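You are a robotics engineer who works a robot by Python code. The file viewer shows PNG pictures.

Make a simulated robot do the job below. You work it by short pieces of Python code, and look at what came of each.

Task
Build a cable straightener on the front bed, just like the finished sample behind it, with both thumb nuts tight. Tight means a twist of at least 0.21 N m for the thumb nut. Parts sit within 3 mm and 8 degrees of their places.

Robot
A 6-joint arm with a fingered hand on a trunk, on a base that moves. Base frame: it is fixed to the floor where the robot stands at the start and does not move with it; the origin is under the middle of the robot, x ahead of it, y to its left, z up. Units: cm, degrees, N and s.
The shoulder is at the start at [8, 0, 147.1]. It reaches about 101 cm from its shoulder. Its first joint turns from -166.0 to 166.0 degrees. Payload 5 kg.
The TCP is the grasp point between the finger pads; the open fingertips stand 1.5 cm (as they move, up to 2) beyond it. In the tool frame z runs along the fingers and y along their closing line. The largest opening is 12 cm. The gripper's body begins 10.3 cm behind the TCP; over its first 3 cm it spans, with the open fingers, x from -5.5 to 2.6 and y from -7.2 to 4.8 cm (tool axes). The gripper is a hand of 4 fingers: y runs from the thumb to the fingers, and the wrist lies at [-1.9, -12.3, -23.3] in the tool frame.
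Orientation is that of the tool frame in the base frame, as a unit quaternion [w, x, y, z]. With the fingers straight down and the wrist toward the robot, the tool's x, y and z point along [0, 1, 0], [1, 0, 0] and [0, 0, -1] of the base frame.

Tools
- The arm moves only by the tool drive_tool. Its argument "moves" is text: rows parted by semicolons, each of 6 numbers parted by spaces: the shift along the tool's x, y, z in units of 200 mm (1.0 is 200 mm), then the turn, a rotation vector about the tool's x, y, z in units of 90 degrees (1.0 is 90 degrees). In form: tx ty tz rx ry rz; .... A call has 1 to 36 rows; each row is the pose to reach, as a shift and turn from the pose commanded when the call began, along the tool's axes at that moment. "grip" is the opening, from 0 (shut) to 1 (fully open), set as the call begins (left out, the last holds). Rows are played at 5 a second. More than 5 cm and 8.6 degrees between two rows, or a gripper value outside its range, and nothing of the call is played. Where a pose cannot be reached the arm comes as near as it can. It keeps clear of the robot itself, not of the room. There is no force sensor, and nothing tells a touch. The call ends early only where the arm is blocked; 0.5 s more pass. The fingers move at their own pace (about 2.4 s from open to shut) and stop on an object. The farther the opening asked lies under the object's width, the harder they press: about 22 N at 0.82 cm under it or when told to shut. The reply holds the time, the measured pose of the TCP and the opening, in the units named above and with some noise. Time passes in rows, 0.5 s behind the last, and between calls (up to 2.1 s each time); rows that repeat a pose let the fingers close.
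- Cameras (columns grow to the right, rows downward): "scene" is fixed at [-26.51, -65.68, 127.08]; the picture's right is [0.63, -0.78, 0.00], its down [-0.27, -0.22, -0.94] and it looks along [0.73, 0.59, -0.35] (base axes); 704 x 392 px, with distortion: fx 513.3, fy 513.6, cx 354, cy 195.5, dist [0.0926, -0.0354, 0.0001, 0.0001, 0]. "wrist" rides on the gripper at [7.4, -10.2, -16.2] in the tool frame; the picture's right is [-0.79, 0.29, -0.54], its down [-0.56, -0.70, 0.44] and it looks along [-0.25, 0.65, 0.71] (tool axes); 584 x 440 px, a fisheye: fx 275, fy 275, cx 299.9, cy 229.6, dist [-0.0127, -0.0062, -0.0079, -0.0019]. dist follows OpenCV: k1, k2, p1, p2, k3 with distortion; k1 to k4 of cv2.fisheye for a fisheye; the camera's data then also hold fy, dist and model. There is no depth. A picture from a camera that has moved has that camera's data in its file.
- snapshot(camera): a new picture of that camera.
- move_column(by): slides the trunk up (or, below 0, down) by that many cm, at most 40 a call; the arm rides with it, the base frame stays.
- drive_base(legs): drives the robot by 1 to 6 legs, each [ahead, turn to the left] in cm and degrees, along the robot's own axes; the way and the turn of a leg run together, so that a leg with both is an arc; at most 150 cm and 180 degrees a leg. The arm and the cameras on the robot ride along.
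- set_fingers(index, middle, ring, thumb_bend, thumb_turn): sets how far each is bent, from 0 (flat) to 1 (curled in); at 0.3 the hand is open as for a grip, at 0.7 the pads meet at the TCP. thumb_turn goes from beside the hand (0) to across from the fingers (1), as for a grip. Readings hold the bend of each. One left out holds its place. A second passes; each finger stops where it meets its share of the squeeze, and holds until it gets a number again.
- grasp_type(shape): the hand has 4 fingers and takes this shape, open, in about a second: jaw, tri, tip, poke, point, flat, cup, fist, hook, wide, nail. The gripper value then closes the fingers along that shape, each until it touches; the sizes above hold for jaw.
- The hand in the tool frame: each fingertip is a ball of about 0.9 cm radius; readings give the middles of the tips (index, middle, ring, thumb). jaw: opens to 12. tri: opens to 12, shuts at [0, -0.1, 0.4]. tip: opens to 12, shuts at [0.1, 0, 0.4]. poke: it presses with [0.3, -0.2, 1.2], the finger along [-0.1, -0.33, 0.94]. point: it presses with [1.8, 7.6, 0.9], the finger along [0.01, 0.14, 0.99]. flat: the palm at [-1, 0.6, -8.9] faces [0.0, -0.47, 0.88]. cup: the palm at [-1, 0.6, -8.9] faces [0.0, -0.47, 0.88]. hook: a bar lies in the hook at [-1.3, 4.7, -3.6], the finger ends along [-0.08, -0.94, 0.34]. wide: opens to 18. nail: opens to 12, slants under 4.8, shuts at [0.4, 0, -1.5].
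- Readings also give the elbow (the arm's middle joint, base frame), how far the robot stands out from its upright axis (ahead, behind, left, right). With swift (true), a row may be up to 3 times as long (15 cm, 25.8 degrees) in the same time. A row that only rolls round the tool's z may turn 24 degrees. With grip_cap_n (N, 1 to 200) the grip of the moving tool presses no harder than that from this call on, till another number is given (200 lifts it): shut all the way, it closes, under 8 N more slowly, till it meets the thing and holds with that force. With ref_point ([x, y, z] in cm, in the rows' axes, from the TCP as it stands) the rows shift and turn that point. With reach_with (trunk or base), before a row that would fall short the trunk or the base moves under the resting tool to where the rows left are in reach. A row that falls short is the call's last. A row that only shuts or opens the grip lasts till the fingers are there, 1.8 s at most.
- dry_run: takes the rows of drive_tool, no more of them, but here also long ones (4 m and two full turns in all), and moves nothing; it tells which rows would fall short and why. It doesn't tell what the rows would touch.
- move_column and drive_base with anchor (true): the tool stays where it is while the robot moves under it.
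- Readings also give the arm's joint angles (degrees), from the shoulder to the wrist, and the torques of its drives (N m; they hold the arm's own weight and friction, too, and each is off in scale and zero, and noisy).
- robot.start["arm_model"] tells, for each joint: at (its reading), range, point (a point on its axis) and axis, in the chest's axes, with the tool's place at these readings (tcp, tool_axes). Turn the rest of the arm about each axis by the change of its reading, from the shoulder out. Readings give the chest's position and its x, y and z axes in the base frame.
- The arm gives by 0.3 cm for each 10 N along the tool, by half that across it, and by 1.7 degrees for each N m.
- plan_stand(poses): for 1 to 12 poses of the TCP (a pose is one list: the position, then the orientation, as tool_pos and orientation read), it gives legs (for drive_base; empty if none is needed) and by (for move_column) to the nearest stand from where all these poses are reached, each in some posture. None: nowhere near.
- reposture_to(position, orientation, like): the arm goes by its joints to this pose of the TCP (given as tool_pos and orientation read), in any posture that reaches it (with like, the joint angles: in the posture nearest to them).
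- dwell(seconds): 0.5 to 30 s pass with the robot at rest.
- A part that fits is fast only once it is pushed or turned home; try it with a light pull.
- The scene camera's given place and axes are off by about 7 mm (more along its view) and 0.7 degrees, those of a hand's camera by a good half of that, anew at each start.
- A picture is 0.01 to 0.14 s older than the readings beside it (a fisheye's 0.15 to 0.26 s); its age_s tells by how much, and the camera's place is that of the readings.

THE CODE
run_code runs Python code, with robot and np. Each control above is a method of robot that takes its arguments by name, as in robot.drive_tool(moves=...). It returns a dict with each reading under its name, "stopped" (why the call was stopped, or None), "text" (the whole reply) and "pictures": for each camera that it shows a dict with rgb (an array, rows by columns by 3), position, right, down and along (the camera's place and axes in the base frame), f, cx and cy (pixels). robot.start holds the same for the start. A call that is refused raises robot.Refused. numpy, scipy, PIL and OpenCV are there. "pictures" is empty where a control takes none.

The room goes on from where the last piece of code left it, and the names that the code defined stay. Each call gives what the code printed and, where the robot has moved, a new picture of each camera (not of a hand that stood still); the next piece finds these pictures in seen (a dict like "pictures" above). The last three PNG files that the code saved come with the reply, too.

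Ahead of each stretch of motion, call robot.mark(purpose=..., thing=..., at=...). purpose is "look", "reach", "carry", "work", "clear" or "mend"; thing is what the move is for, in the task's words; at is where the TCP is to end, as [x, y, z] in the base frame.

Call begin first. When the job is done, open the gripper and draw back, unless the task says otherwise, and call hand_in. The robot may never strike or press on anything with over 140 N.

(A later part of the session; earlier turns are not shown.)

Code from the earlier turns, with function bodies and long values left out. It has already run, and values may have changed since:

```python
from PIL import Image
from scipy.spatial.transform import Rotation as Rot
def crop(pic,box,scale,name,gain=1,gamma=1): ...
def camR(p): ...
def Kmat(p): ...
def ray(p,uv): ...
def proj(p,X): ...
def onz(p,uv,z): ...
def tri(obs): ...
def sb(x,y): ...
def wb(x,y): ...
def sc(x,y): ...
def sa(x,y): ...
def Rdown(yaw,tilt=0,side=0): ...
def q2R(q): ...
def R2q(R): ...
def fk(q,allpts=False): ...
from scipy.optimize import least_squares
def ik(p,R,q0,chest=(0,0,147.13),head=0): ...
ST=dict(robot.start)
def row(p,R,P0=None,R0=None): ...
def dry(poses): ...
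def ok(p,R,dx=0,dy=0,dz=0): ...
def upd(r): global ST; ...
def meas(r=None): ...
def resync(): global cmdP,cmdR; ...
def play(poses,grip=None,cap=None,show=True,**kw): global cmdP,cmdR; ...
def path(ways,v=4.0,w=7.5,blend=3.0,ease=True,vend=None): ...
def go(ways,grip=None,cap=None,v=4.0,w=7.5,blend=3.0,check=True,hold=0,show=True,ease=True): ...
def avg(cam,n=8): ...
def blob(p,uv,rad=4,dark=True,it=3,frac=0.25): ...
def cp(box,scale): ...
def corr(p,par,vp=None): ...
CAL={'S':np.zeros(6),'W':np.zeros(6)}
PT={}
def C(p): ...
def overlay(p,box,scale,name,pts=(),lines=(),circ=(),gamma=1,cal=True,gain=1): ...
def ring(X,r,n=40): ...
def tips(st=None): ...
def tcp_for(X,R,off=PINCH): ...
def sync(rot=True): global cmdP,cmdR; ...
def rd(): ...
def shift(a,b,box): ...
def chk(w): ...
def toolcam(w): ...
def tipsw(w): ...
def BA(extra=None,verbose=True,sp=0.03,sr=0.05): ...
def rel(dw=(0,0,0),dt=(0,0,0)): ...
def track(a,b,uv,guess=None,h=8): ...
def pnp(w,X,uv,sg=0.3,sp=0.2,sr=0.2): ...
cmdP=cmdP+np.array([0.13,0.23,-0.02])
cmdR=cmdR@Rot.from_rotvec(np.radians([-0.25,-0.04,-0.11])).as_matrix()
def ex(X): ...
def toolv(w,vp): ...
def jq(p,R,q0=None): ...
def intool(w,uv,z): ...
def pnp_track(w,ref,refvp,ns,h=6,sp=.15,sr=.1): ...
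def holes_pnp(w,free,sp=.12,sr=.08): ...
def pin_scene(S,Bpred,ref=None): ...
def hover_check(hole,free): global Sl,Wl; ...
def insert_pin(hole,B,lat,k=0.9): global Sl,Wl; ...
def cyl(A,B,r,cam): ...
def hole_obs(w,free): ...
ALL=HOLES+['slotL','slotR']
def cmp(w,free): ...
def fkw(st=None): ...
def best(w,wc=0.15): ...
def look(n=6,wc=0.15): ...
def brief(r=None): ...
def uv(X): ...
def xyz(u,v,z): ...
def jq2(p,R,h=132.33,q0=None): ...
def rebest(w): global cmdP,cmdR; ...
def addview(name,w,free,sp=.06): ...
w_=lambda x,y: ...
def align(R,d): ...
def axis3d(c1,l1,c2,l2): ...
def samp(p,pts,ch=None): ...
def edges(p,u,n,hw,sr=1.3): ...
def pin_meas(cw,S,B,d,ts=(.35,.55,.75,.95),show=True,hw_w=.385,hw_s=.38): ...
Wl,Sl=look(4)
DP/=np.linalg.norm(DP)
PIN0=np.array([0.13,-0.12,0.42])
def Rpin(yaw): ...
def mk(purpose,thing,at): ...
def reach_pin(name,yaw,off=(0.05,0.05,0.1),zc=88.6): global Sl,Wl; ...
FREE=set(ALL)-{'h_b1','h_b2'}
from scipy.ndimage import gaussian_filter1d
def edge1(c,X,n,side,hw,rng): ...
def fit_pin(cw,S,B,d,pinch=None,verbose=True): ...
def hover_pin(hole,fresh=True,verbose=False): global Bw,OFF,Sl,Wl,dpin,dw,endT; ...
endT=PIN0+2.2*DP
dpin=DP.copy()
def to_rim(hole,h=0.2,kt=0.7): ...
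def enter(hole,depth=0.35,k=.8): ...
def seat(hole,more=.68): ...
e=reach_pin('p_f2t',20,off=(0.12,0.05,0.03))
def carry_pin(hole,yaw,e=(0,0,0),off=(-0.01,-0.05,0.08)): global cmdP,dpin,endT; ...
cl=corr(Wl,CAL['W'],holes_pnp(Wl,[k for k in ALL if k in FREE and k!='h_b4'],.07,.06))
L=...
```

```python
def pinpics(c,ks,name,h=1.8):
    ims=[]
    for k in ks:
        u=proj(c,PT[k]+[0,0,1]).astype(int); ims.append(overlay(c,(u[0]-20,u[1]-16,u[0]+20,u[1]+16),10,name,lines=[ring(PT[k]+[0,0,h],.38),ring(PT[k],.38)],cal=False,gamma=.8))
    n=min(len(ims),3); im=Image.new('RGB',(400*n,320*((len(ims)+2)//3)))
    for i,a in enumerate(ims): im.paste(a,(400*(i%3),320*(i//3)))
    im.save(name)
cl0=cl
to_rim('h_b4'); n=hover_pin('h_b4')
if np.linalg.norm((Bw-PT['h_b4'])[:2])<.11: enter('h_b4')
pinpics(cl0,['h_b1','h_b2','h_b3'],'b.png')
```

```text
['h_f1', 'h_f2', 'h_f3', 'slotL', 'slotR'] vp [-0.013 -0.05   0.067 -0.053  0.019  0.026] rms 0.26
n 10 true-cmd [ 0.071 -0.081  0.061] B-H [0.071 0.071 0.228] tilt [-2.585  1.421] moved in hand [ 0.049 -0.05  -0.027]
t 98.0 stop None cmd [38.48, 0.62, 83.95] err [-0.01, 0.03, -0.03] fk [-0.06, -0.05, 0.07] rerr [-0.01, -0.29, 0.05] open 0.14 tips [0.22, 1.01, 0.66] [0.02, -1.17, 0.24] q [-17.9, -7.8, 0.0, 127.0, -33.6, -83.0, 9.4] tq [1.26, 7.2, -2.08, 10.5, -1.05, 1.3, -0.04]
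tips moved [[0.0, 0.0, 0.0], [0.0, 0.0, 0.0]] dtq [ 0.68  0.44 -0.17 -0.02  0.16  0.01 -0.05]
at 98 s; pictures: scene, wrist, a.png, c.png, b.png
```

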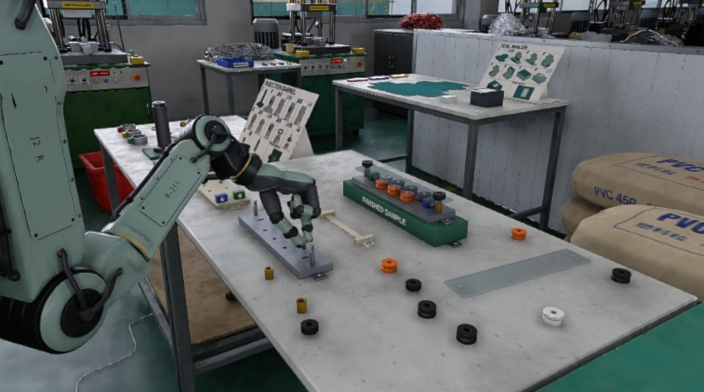

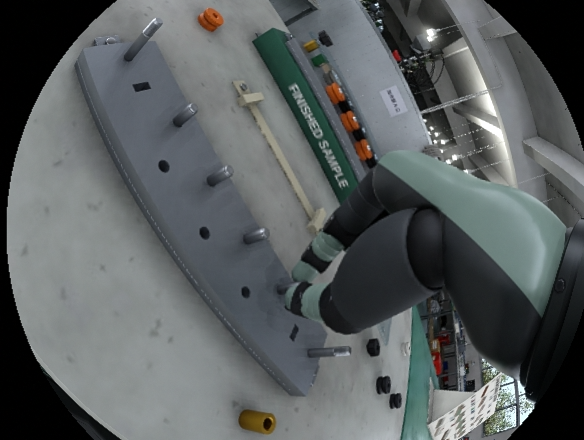

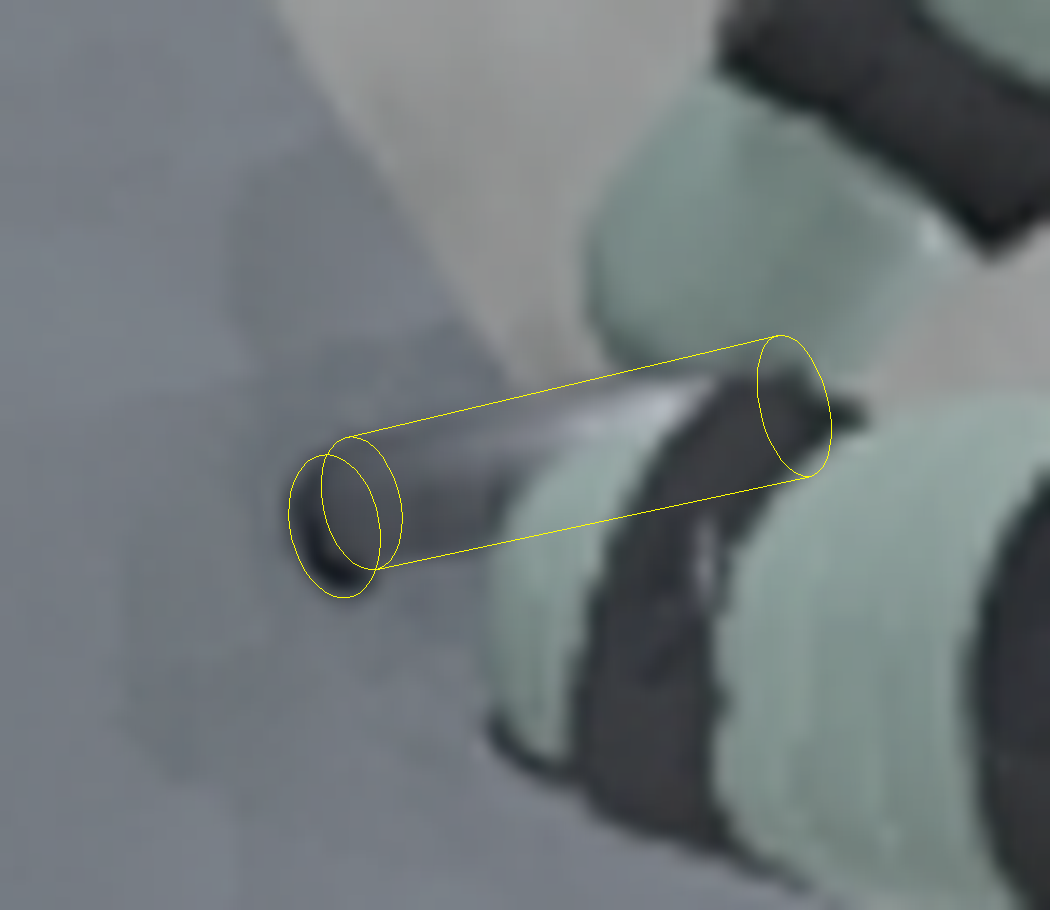

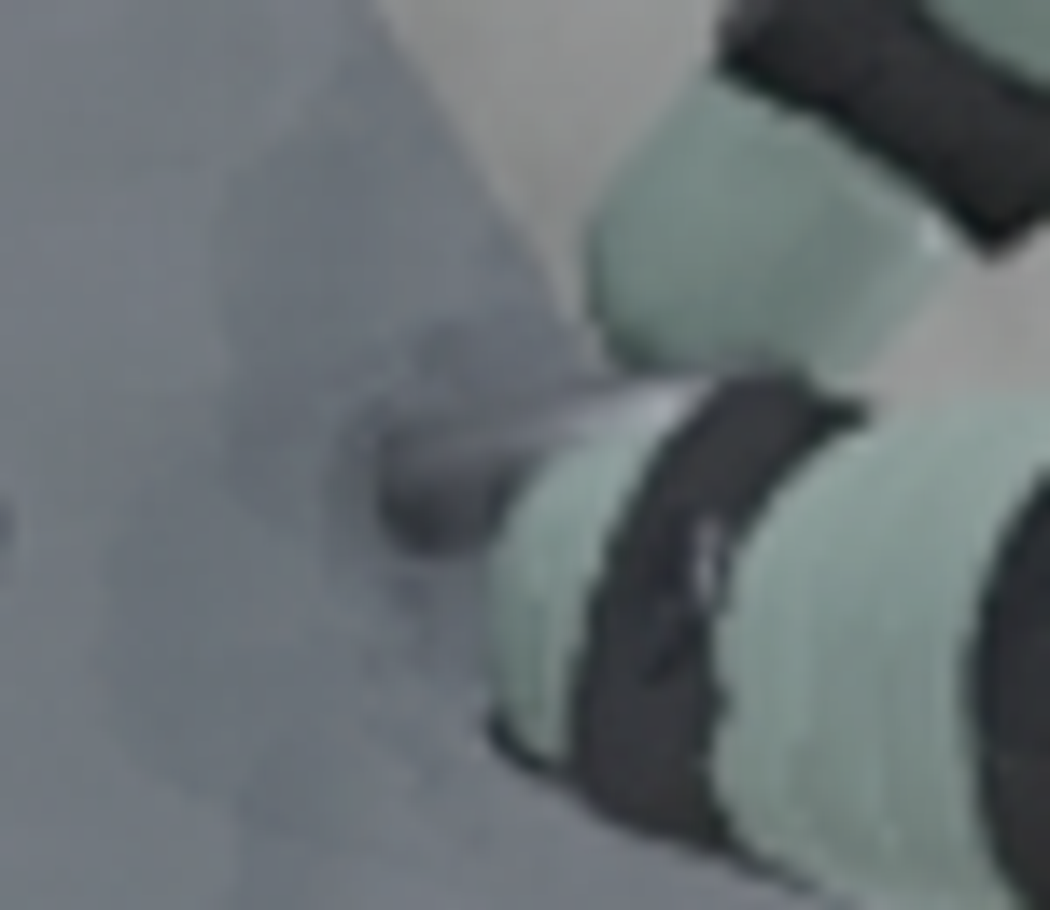

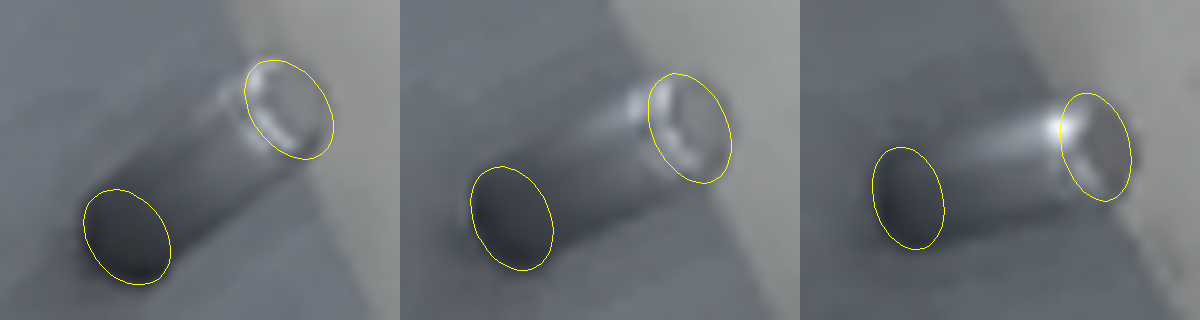

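```python
seat('h_b4',.66)
e=reach_pin('p_b2t',28,off=(0.05,0.1,0.02))
```

```text
t 99.1 stop None cmd [38.48, 0.62, 83.29] err [0.1, 0.06, 0.13] fk [-0.04, 0.03, 0.15] rerr [-0.08, -0.21, 0.07] open 0.23 tips [0.3, 0.98, 0.52] [0.02, -1.17, 0.24] q [-18.0, -8.1, 0.0, 126.2, -33.7, -82.1, 10.1] tq [1.25, 6.72, -1.95, 9.32, -0.81, 0.99, 0.02]
t 104.7 stop None cmd [53.26, 45.97, 83.01] err [0.05, 0.09, -0.12] fk [0.06, 0.02, -0.04] rerr [0.17, 0.25, 0.07] open 1.93 tips [0.22, 1.88, 0.49] [0.09, -1.96, 0.33] q [-48.6, 37.9, 0.0, 60.8, -36.2, -67.1, 17.8] tq [0.97, 24.37, -2.18, 11.12, -1.19, 1.18, -0.03]
true-cmd [ 0.068  0.045 -0.041] pin-pinch (world) [-0.016  0.054  0.061] tool [ 0.025  0.016 -0.078]
at 105 s; pictures: scene, wrist, a.png
```

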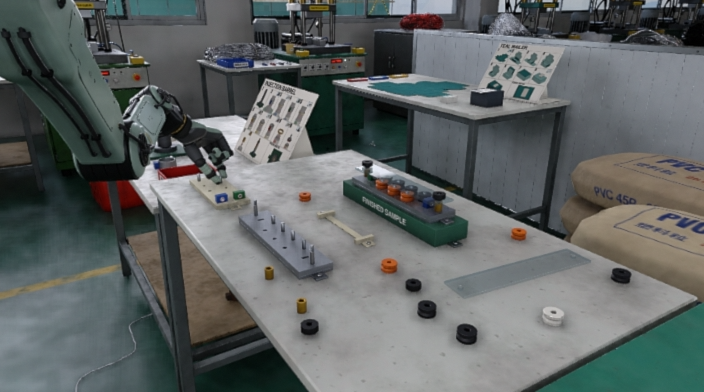

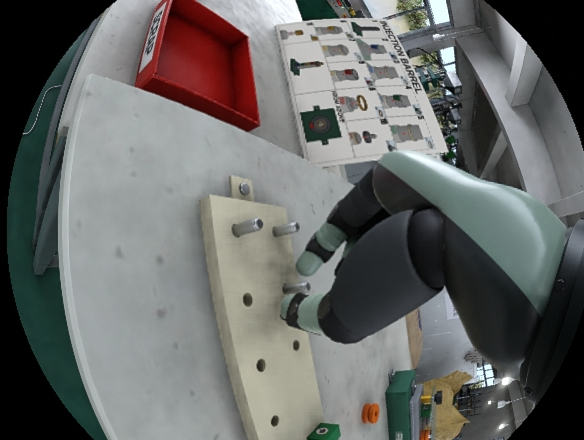

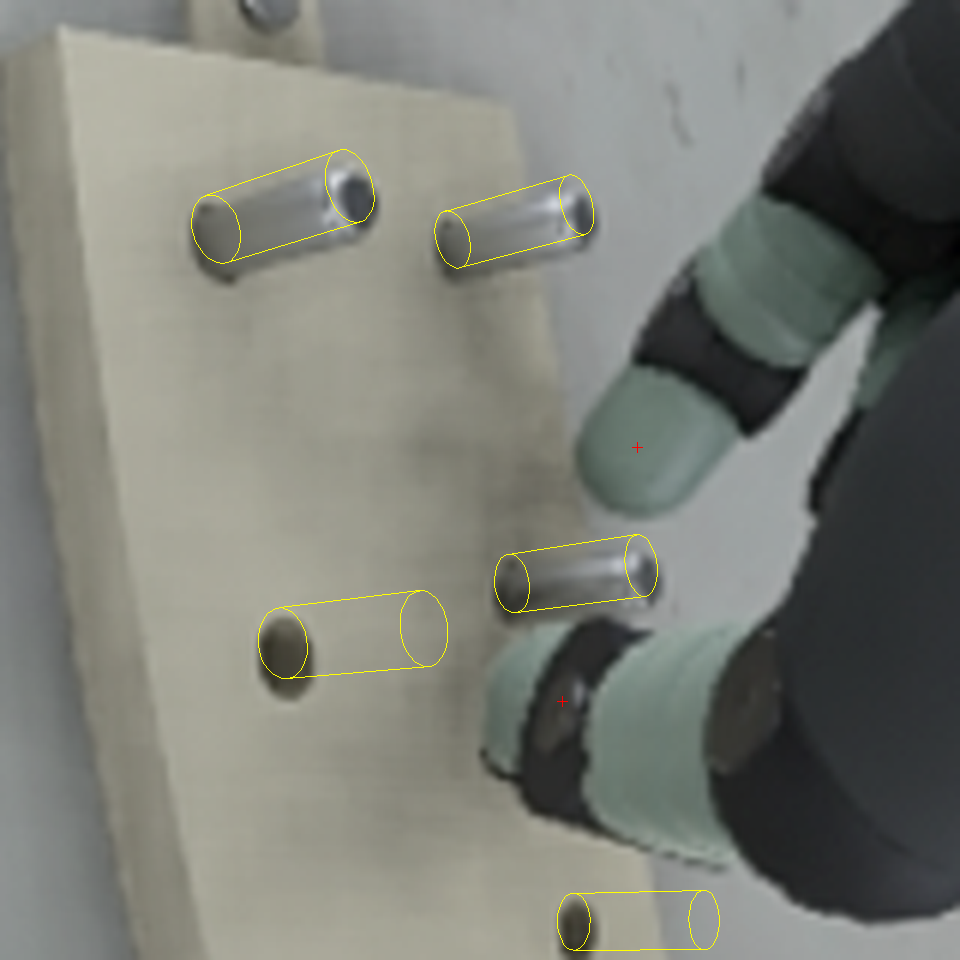

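```python
dprev=DP+Rpin(-3).T@np.radians([-2.3,-2.8,0]); dprev/=np.linalg.norm(dprev); eprev=PIN0+2.24*DP+np.array([-0.08,-0.05,0.03])
def carry_pin(hole,yaw,e=(0,0,0),off=(-0.02,-0.07,0.04)):
    global endT,dpin,cmdP
    H=PT[hole]; R=align(Rdown(yaw,0,-25),dprev)
    p1=rel(np.array(e)*[1,1,0])
    play([(p1,cmdR)]*2,grip=0,cap=6,show=False); print('gripped',ST['fingertips'][0],ST['fingertips'][3],ST['time_s'])
    endT=eprev.copy(); dpin=dprev.copy()
    T=H+[0,0,0.7]-R@endT-np.array(off)
    mk('carry','axle pin to its hole in the bed',T-[0,0,1.6])
    p0=cmdP.copy(); R0=cmdR
    f=np.array(ST['fingertips']); gap=np.linalg.norm(f[0]-f[3])
    ps=[(p0,R0)]*(0 if gap<2.35 else 2)+[(p0+[0,0,z],R0) for z in (.25,.7,1.4)]
    cmdP=ps[-1][0]
    ps+=path([(np.r_[p0[:2],89.6],R0),(np.r_[T[:2],89.6],R),(T,R)],blend=2.2)+[(T,R)]*2
    cmdP=p0
    assert len(ps)<=36; d=dry(ps); assert not d.get('would fall short'),d['text']
    play(ps)
R=align(Rdown(-15,0,-25),dprev); print(dry([((44,20,90),R),(PT['h_f3']+[0,0,8],R),(PT['h_f3']+[0,0,1.3],R)])['text'])
carry_pin('h_f3',-15); hover_pin('h_f3')
```

```text
every row is in reach
fingertips at the last pose, as now bent (base frame): [[38.2, 3.3, 82.7], [35.6, 5.1, 88.5], [34.5, 3.6, 90.2], [34.4, 4.3, 82.5]]
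gripped [0.28, 1.0, 0.44] [0.06, -1.2, 0.26] 106.4
t 111.0 stop None cmd [36.36, 3.83, 85.01] err [0.01, -0.1, 0.1] fk [0.03, 0.01, 0.11] rerr [0.22, -0.15, -0.02] open 0.36 tips [0.28, 1.0, 0.44] [0.06, -1.2, 0.26] q [-27.4, -4.6, 0.0, 126.1, -43.2, -95.3, 21.4] tq [1.08, 7.48, -1.82, 10.8, -1.38, 1.18, 0.0]
['h_f1', 'h_f2', 'slotL'] vp [-0.043  0.014  0.015 -0.023  0.017  0.033] rms 0.12
n 10 true-cmd [ 0.005 -0.006  0.112] B-H [0.191 0.052 0.772] tilt [ 2.97  -1.918] moved in hand [0.041 0.174 0.005]
at 111 s; pictures: scene, wrist, a.png, b.png
```

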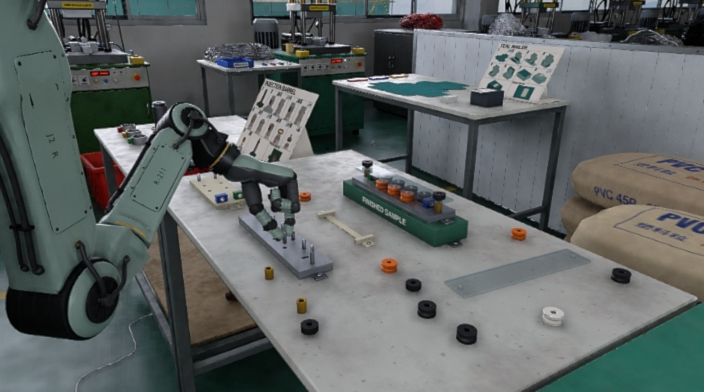

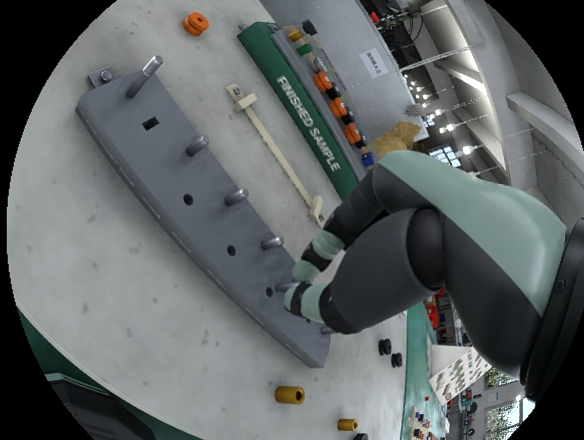

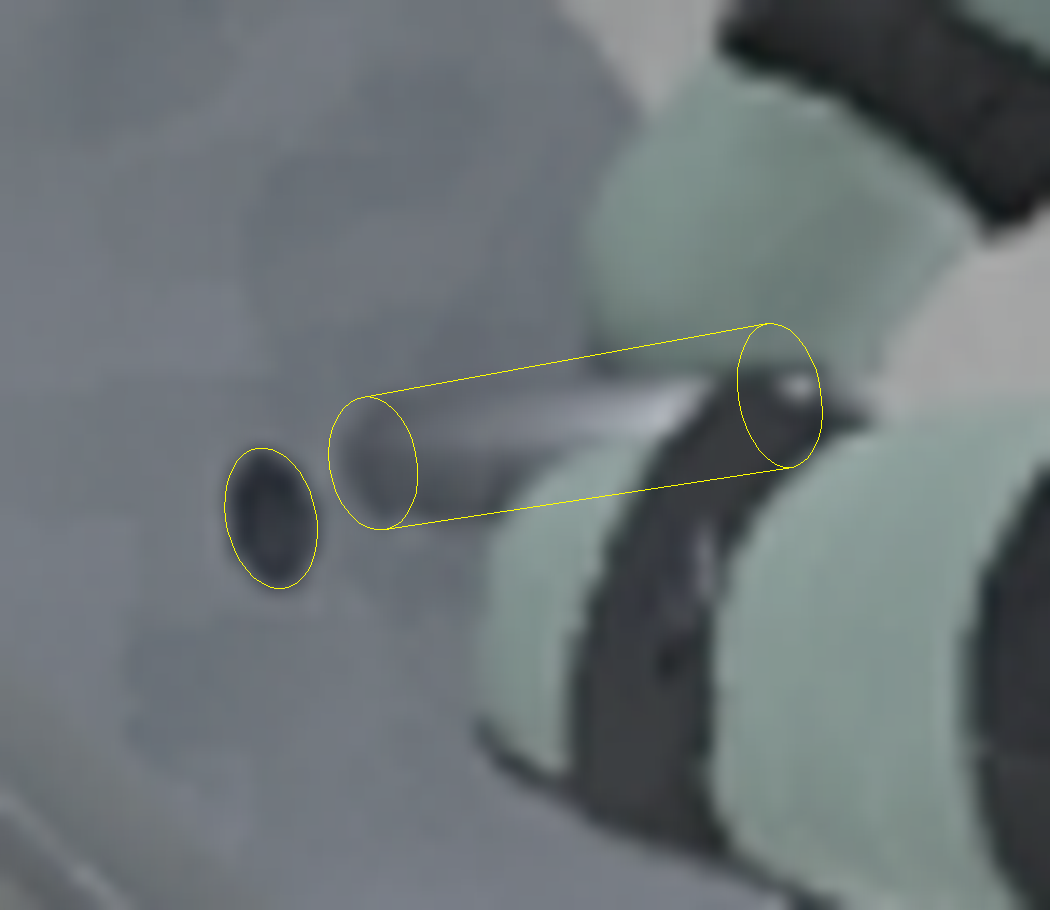

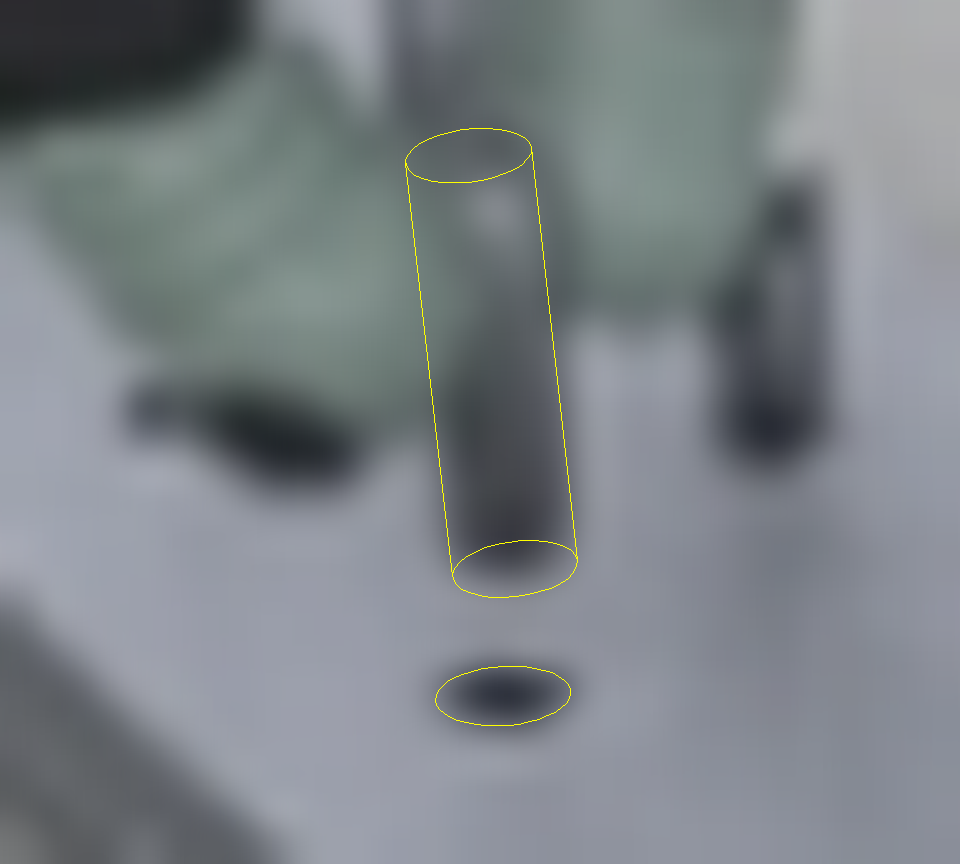

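```python
Wl['rgbf']=avg('wrist',24)['rgbf']; Wl['rgb']=(Wl['rgbf']+.5).astype(np.uint8)
endT=PIN0+2.14*DP+np.array([-0.04,0.1,0.0]); dpin=DP.copy()
hover_pin('h_f3',fresh=False,verbose=True)
cl=corr(Wl,CAL['W'],holes_pnp(Wl,['h_f1','h_f2','slotL'],.07,.06))
def enh(c,lo,hi): return dict(c,rgb=np.clip((c['rgbf']-lo)/(hi-lo)*255,0,255).astype(np.uint8))
overlay(enh(cl,30,115),(262,270,312,305),22,'a.png',lines=cyl(Bw-2.8*dw,Bw,.39,cl)+[ring(PT['h_f3'],.41),np.array([PT['h_f3'],PT['h_f3']+[0,0,3.5]])],cal=False)
```

```text
['h_f1', 'h_f2', 'slotL'] vp [-0.043  0.014  0.015 -0.023  0.017  0.033] rms 0.12
  offs [ 0.01 -0.04  0.01 -0.02 -0.02 -0.01 -0.03  0.   -0.03  0.01 -0.03  0.   -0.01  0.01  0.   -0.04 -0.13 -0.12 -0.15 -0.14] g [ 7. 18.  4. 14.  4. 13.  3. 14.  3. 24.  2. 29.  2.  1.  0.  2.  6.  9.  9.  7.] [ 0.021 -0.074 -0.008]
  offs [-0.01  0.01 -0.01  0.02 -0.02  0.02 -0.01  0.02 -0.    0.03] g [45. 49. 44. 48. 44. 48. 44. 48. 40. 47.] [ 0.025 -0.044  0.012]
n 10 true-cmd [ 0.005 -0.007  0.112] B-H [0.16  0.024 0.901] tilt [ 0.592 -3.659] moved in hand [-0.038  0.007  0.016]
['h_f1', 'h_f2', 'slotL'] vp [-0.043  0.014  0.015 -0.023  0.017  0.033] rms 0.12
at 111 s; pictures: b.png, a.png
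```

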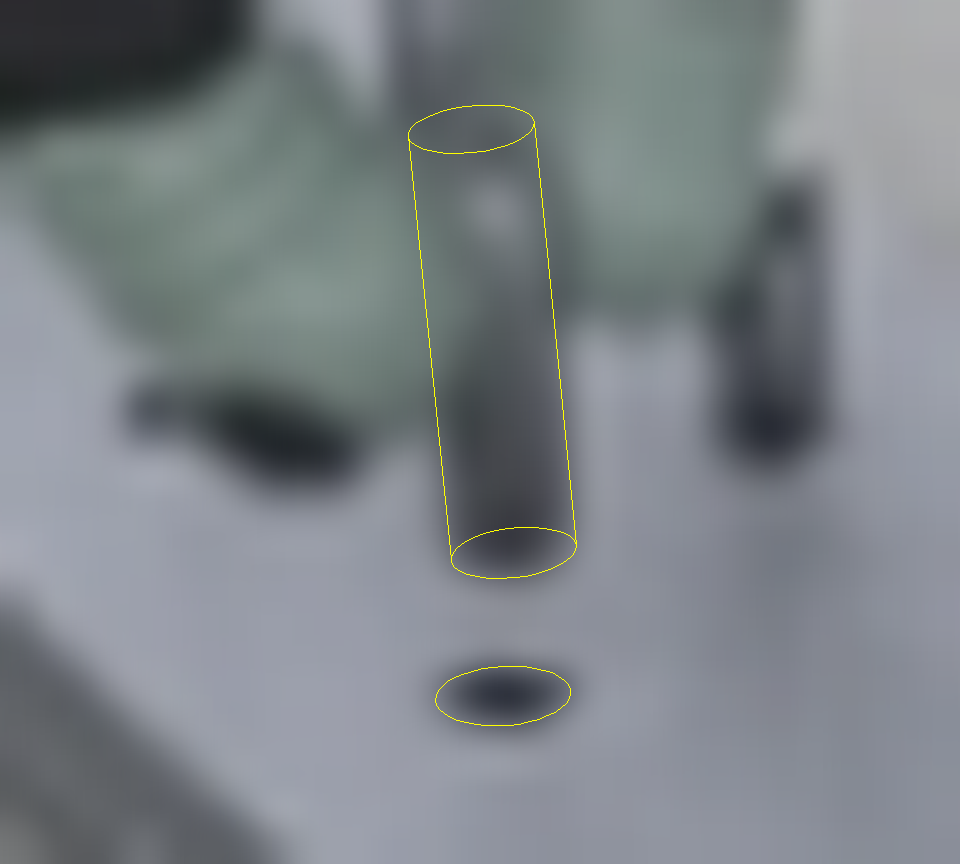

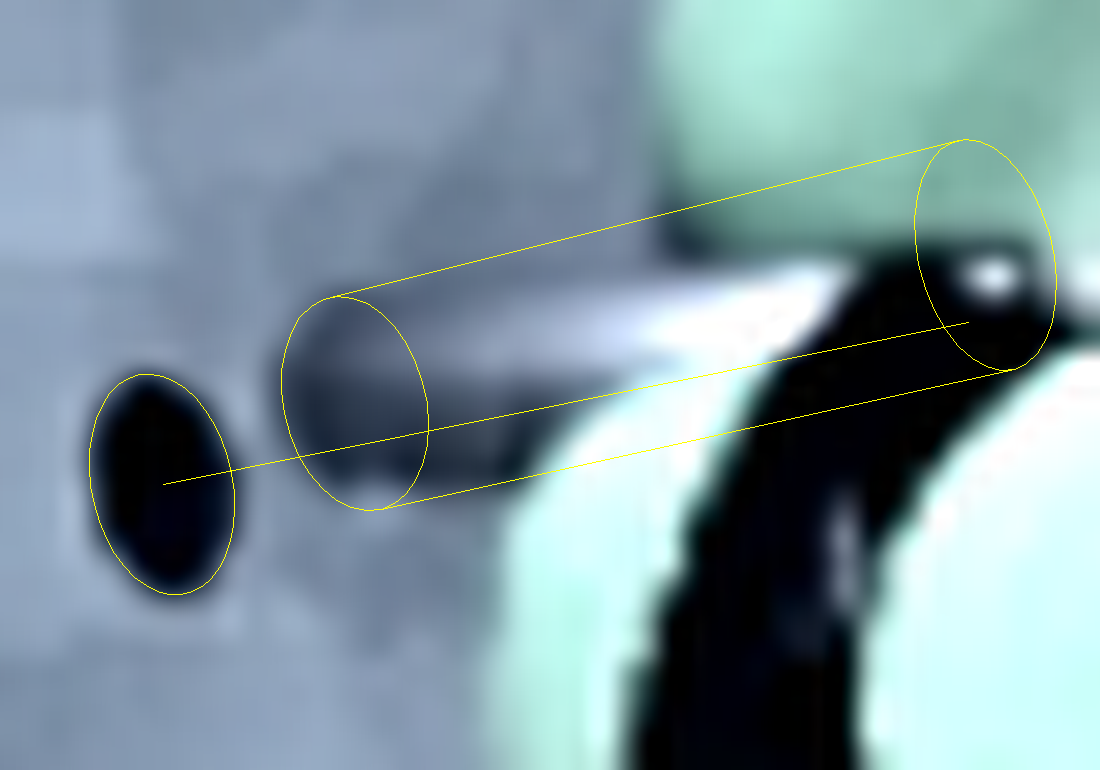

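```python
def fit_pin(cw,S,B,d,pinch=None,verbose=True):
    out=[]
    for c,hw,rng in ((cw,.39,.11),(C(S),.375,.2)):
        v=B-c['position']; n=np.cross(d,v); n/=np.linalg.norm(n)
        sc=np.linalg.norm(proj(c,B+n*.1)-proj(c,B))/.1
        tb=np.arange(.2,.61,.08) if c is cw else np.arange(.3,.66,.09)
        os_=np.arange(-.4,.401,.02); sco=[]
        for o in os_:
            Xs=B+n*o-np.outer(tb,d); e=.6/sc; f=lambda s:samp(c,proj(c,Xs+n*s))
            sco.append(np.minimum(f(-hw-e)-f(-hw+e),60).sum()+np.minimum(f(hw+e)-f(hw-e),60).sum())
        o=os_[np.argmax(sco)]; rows=[]
        for t in tb:
            for side in (-1,1):
                s,g=edge1(c,B+n*o-t*d,n,side,hw,rng); rows.append((t,o+s,g,side))
        rows=np.array(rows); wg=np.sqrt(np.clip(rows[:,2],0,10)/10)/.03
        slope=0
        if c is cw:   # the highlight runs along the axis
            up=1 if (proj(c,B+n)-proj(c,B))[1]<0 else -1
            ts=np.arange(.6,1.5,.1); ss=np.arange(-.05,.36,.01); pk=[]
            for t in ts:
                pr=gaussian_filter1d(samp(c,proj(c,B+n*o-t*d+np.outer(ss*up,n))),4); pk.append(ss[pr.argmax()]*up)
            slope=float(np.clip(np.polyfit(ts,pk,1)[0],-.09,.09))
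        f=lambda x:np.r_[wg*(x[0]+x[1]*rows[:,0]+x[2]*rows[:,3]-rows[:,1]),(x[1]-.6*slope)/.015,x[2]/.02]
        x=least_squares(f,[o,0,0],loss='soft_l1').x; out.append((n,x[:2],(rows[:,2]>2.5).sum()))
        if verbose: print('  offs',rows[:,1].round(2),'g',rows[:,2].round(0),x,slope)
    N=np.array([o[0][:2] for o in out])
    dB=np.linalg.solve(N,[o[1][0] for o in out]); dd=np.linalg.solve(N,[o[1][1] for o in out])
    d2=d-np.r_[dd,0]; return B+np.r_[dB,0],d2/np.linalg.norm(d2),min(o[2] for o in out)
def hover_pin(hole,fresh=True,verbose=False):
    global Wl,Sl,endT,dpin,OFF,Bw,dw
    if fresh: Wl,Sl=look(12)
    vp=holes_pnp(Wl,[k for k in ALL if k in FREE and k!=hole],sp=.07,sr=.06); cl=corr(Wl,CAL['W'],vp); p,R=toolv(Wl,vp); OFF=p-cmdP
    H=PT[hole]; B,d,n=fit_pin(cl,Sl,p+R@endT,R@dpin,None,verbose); 
    print('n',n,'true-cmd',OFF,'B-H',B-H,'tilt',np.degrees(d[:2]),'moved in hand',R.T@(B-p)-endT)
    if n>=4: endT=R.T@(B-p); dpin=R.T@d
    Bw,dw=B,d; A=B-2.8*d
    i1=overlay(enh(cl,20,140),(260,268,312,308),12,'a.png',lines=cyl(A,B,.38,cl)+[ring(H,.41)],cal=False)
    u=proj(C(Sl),H).astype(int); box=(u[0]-12,u[1]-19,u[0]+12,u[1]+5)
    i2=overlay(Sl,box,20,'a.png',lines=cyl(A,B,.38,C(Sl))+[ring(H,.41)],gamma=.8)
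    im=Image.new('RGB',(1104,480)); im.paste(i1,(0,0)); im.paste(i2,(624,0)); im.save('a.png')
    return n
def enter(hole,depth=0.35,k=.8):
    H=PT[hole]; d=(H-Bw)*[1,1,0]*k; h=Bw[2]-H[2]; t0=np.array(ST['fingertips'])[[0,3]]; q0=np.array(ST['joint torques'])
    play([(rel(d+[0,0,-z]),cmdR) for z in (.4*h,h+.08,h+depth)])
    print('tips moved',(np.array(ST['fingertips'])[[0,3]]-t0).round(2).tolist(),'dtq',np.array(ST['joint torques'])-q0)
    W,S=look(4); crop(enh(W,20,140),(260,268,312,308),12,'c.png')
p,R=toolcam(Wl); dpin=R.T@np.r_[np.radians([1.5,1.5]),-1]; dpin/=np.linalg.norm(dpin)
hover_pin('h_f3',fresh=False,verbose=True)
to_rim('h_f3'); n=hover_pin('h_f3',verbose=True)
```

```text
['h_f1', 'h_f2', 'slotL'] vp [-0.043  0.014  0.015 -0.023  0.017  0.033] rms 0.12
  offs [-0.01 -0.06  0.   -0.03 -0.01 -0.02 -0.05 -0.02 -0.04  0.   -0.04  0.01] g [ 9. 18.  6. 14.  4. 13.  3. 13.  3. 17.  3. 28.] [-0.038  0.051 -0.001] 0.08333333333333325
  offs [-0.03 -0.02 -0.04 -0.01 -0.04 -0.01 -0.04  0.   -0.03  0.  ] g [45. 49. 44. 48. 44. 48. 44. 48. 41. 46.] [ 0. -0.  0.] 0
n 10 true-cmd [ 0.005 -0.007  0.112] B-H [0.187 0.054 0.901] tilt [3.58  3.765] moved in hand [ 0.034  0.019 -0.012]
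['h_f1', 'h_f2', 'slotL'] vp [-0.001 -0.002  0.146  0.    -0.019 -0.017] rms 0.08
  offs [ 0.03 -0.03  0.02 -0.02 -0.01 -0.01 -0.01 -0.01 -0.02  0.   -0.03  0.02] g [ 8. 15.  5. 15.  5. 15.  4. 15.  4. 16.  5. 22.] [ 0.  0. -0.] 0.05166666666666664
  offs [-0.01  0.01 -0.01  0.   -0.01  0.   -0.01  0.   -0.01  0.  ] g [46. 41. 46. 38. 47. 36. 47. 34. 45. 33.] [ 0. -0.  0.] 0
n 10 true-cmd [0.029 0.004 0.232] B-H [0.041 0.025 0.32 ] tilt [1.461 1.437] moved in hand [ 0. -0.  0.]
at 112 s; pictures: scene, wrist, a.png
```

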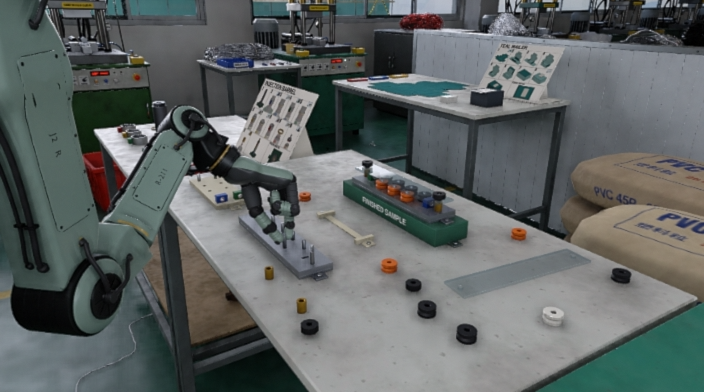

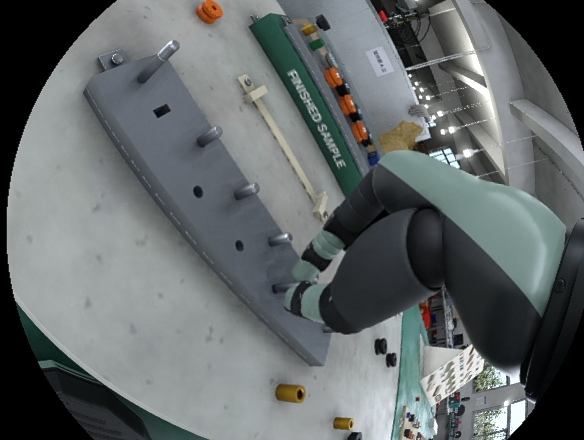

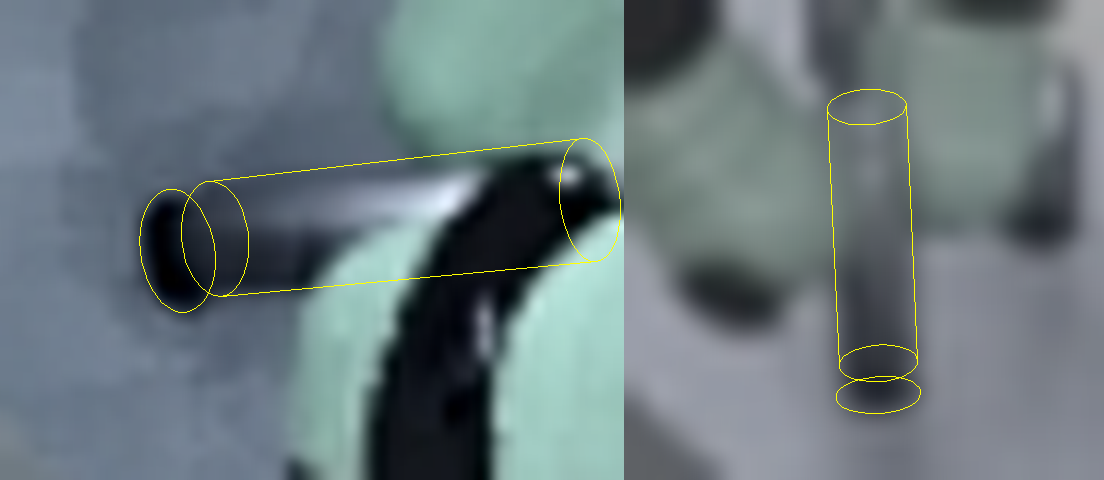

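```python
_ls=least_squares
def least_squares(f,x0,**k):
    x0=np.array(x0,float)
    if np.linalg.norm(x0)<1e-2 and k.get('method')!='lm': x0=x0+0.011
    return _ls(f,x0,**k)
enter('h_f3')
```

```text
t 113.0 stop None cmd [36.25, 3.87, 83.64] err [-0.04, -0.01, 0.01] fk [0.05, 0.08, 0.15] rerr [-0.13, 0.14, -0.09] open 0.36 tips [0.28, 1.0, 0.44] [0.06, -1.2, 0.26] q [-28.4, -4.0, 0.0, 123.0, -44.7, -95.8, 21.3] tq [0.51, 7.38, -1.99, 10.03, -1.42, 0.85, 0.03]
tips moved [[0.0, 0.0, 0.0], [0.0, 0.0, 0.0]] dtq [-0.56 -0.63 -0.23  0.13  0.   -0.28 -0.03]
at 113 s; pictures: scene, wrist, c.png
```

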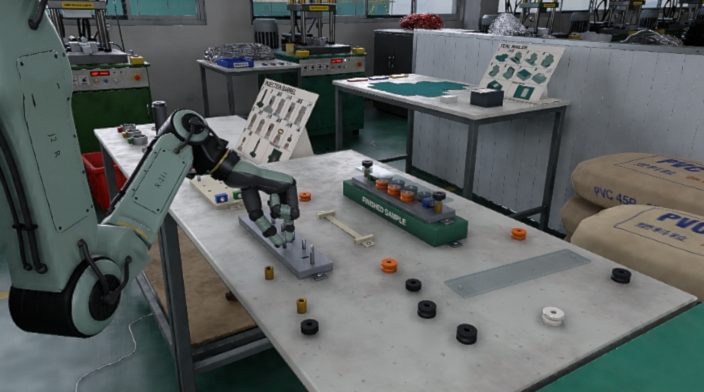

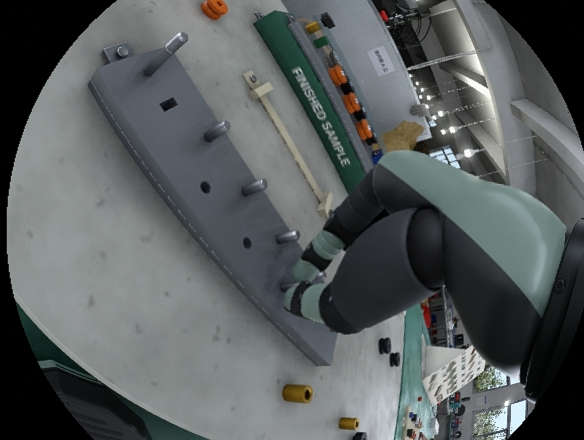

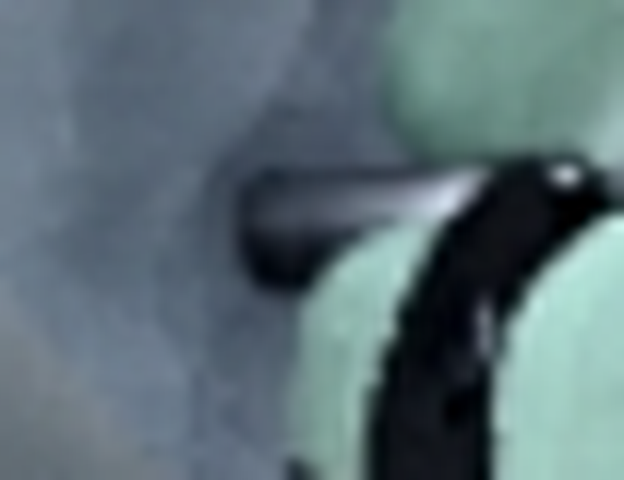

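```python
seat('h_f3',.56)
e=reach_pin('p_f1t',35,off=(0.11,0.1,-0.04))
```

```text
t 113.8 stop None cmd [36.25, 3.87, 83.08] err [-0.12, -0.13, 0.22] fk [0.05, 0.03, 0.3] rerr [-0.2, 0.23, -0.07] open 0.35 tips [0.28, 1.0, 0.44] [0.06, -1.2, 0.26] q [-28.3, -4.3, 0.0, 122.5, -44.6, -95.1, 21.8] tq [1.39, 6.09, -1.91, 9.15, -1.05, 0.68, 0.06]
t 119.5 stop None cmd [50.45, 51.6, 83.07] err [-0.0, -0.01, 0.09] fk [-0.05, -0.11, 0.04] rerr [0.26, 0.11, -0.1] open 1.8 tips [0.1, 1.87, 0.52] [-0.01, -1.96, 0.42] q [-52.7, 39.8, 0.0, 57.6, -35.1, -64.6, 16.0] tq [1.42, 24.72, -1.96, 11.02, -1.11, 1.14, -0.02]
true-cmd [-0.019 -0.036  0.048] pin-pinch (world) [ 0.132  0.136 -0.089] tool [0.076 0.179 0.077]
at 120 s; pictures: scene, wrist, a.png
```

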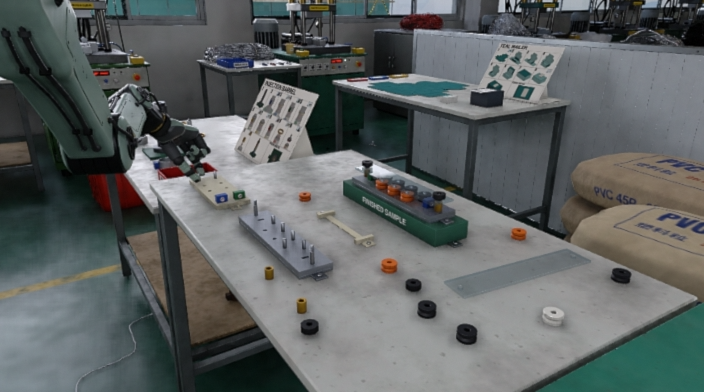

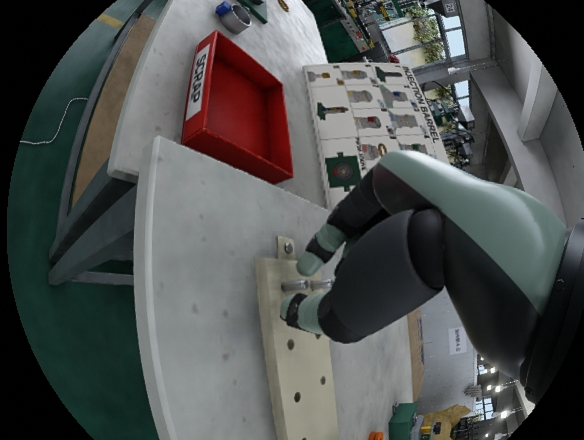

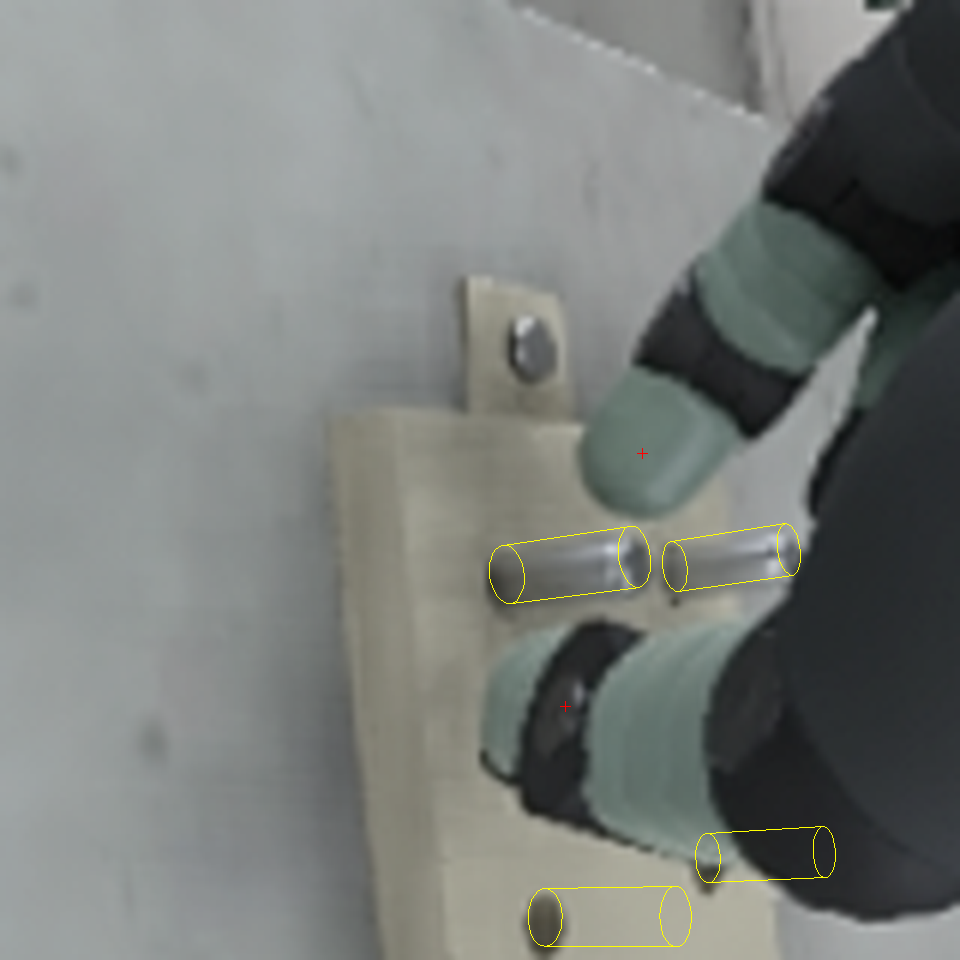

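```python
dprev=DP.copy(); eprev=PIN0+2.3*DP+np.array([-0.06,0.0,0.02])
carry_pin('h_f2',-15,e=0.55*e,off=(0,-0.03,0.1)); hover_pin('h_f2',verbose=True)
```

```text
gripped [0.16, 0.98, 0.58] [0.08, -1.37, 0.34] 120.4
t 125.5 stop None cmd [37.95, 8.46, 85.0] err [0.07, 0.02, 0.16] fk [0.01, -0.04, 0.11] rerr [-0.1, -0.38, -0.08] open 0.01 tips [0.22, 0.57, 0.47] [-0.01, -1.64, 0.38] q [-33.3, 2.2, 0.0, 118.7, -46.9, -100.7, 22.6] tq [0.66, 9.98, -1.74, 9.45, -1.43, 1.03, 0.07]
['h_f1', 'slotL'] vp [-0.024 -0.015 -0.008 -0.007  0.008  0.001] rms 0.05
  offs [0.32 0.37 0.33 0.38 0.33 0.38 0.32 0.37 0.34 0.31 0.34 0.29] g [ 6. 13.  6. 12.  6. 13.  6. 18.  7. 21.  6. 20.] [0.326 0.05  0.012] 0.09
  offs [-0.27 -0.22 -0.27 -0.21 -0.27 -0.2  -0.27 -0.19 -0.27 -0.19] g [41. 37. 41. 35. 40. 32. 40. 31. 41. 28.] [-0.237  0.002  0.03 ] 0
n 10 true-cmd [ 0.014 -0.026  0.116] B-H [-0.332 -0.044  0.717] tilt [1.977 2.111] moved in hand [-0.119 -0.322  0.028]
at 126 s; pictures: scene, wrist, a.png
```

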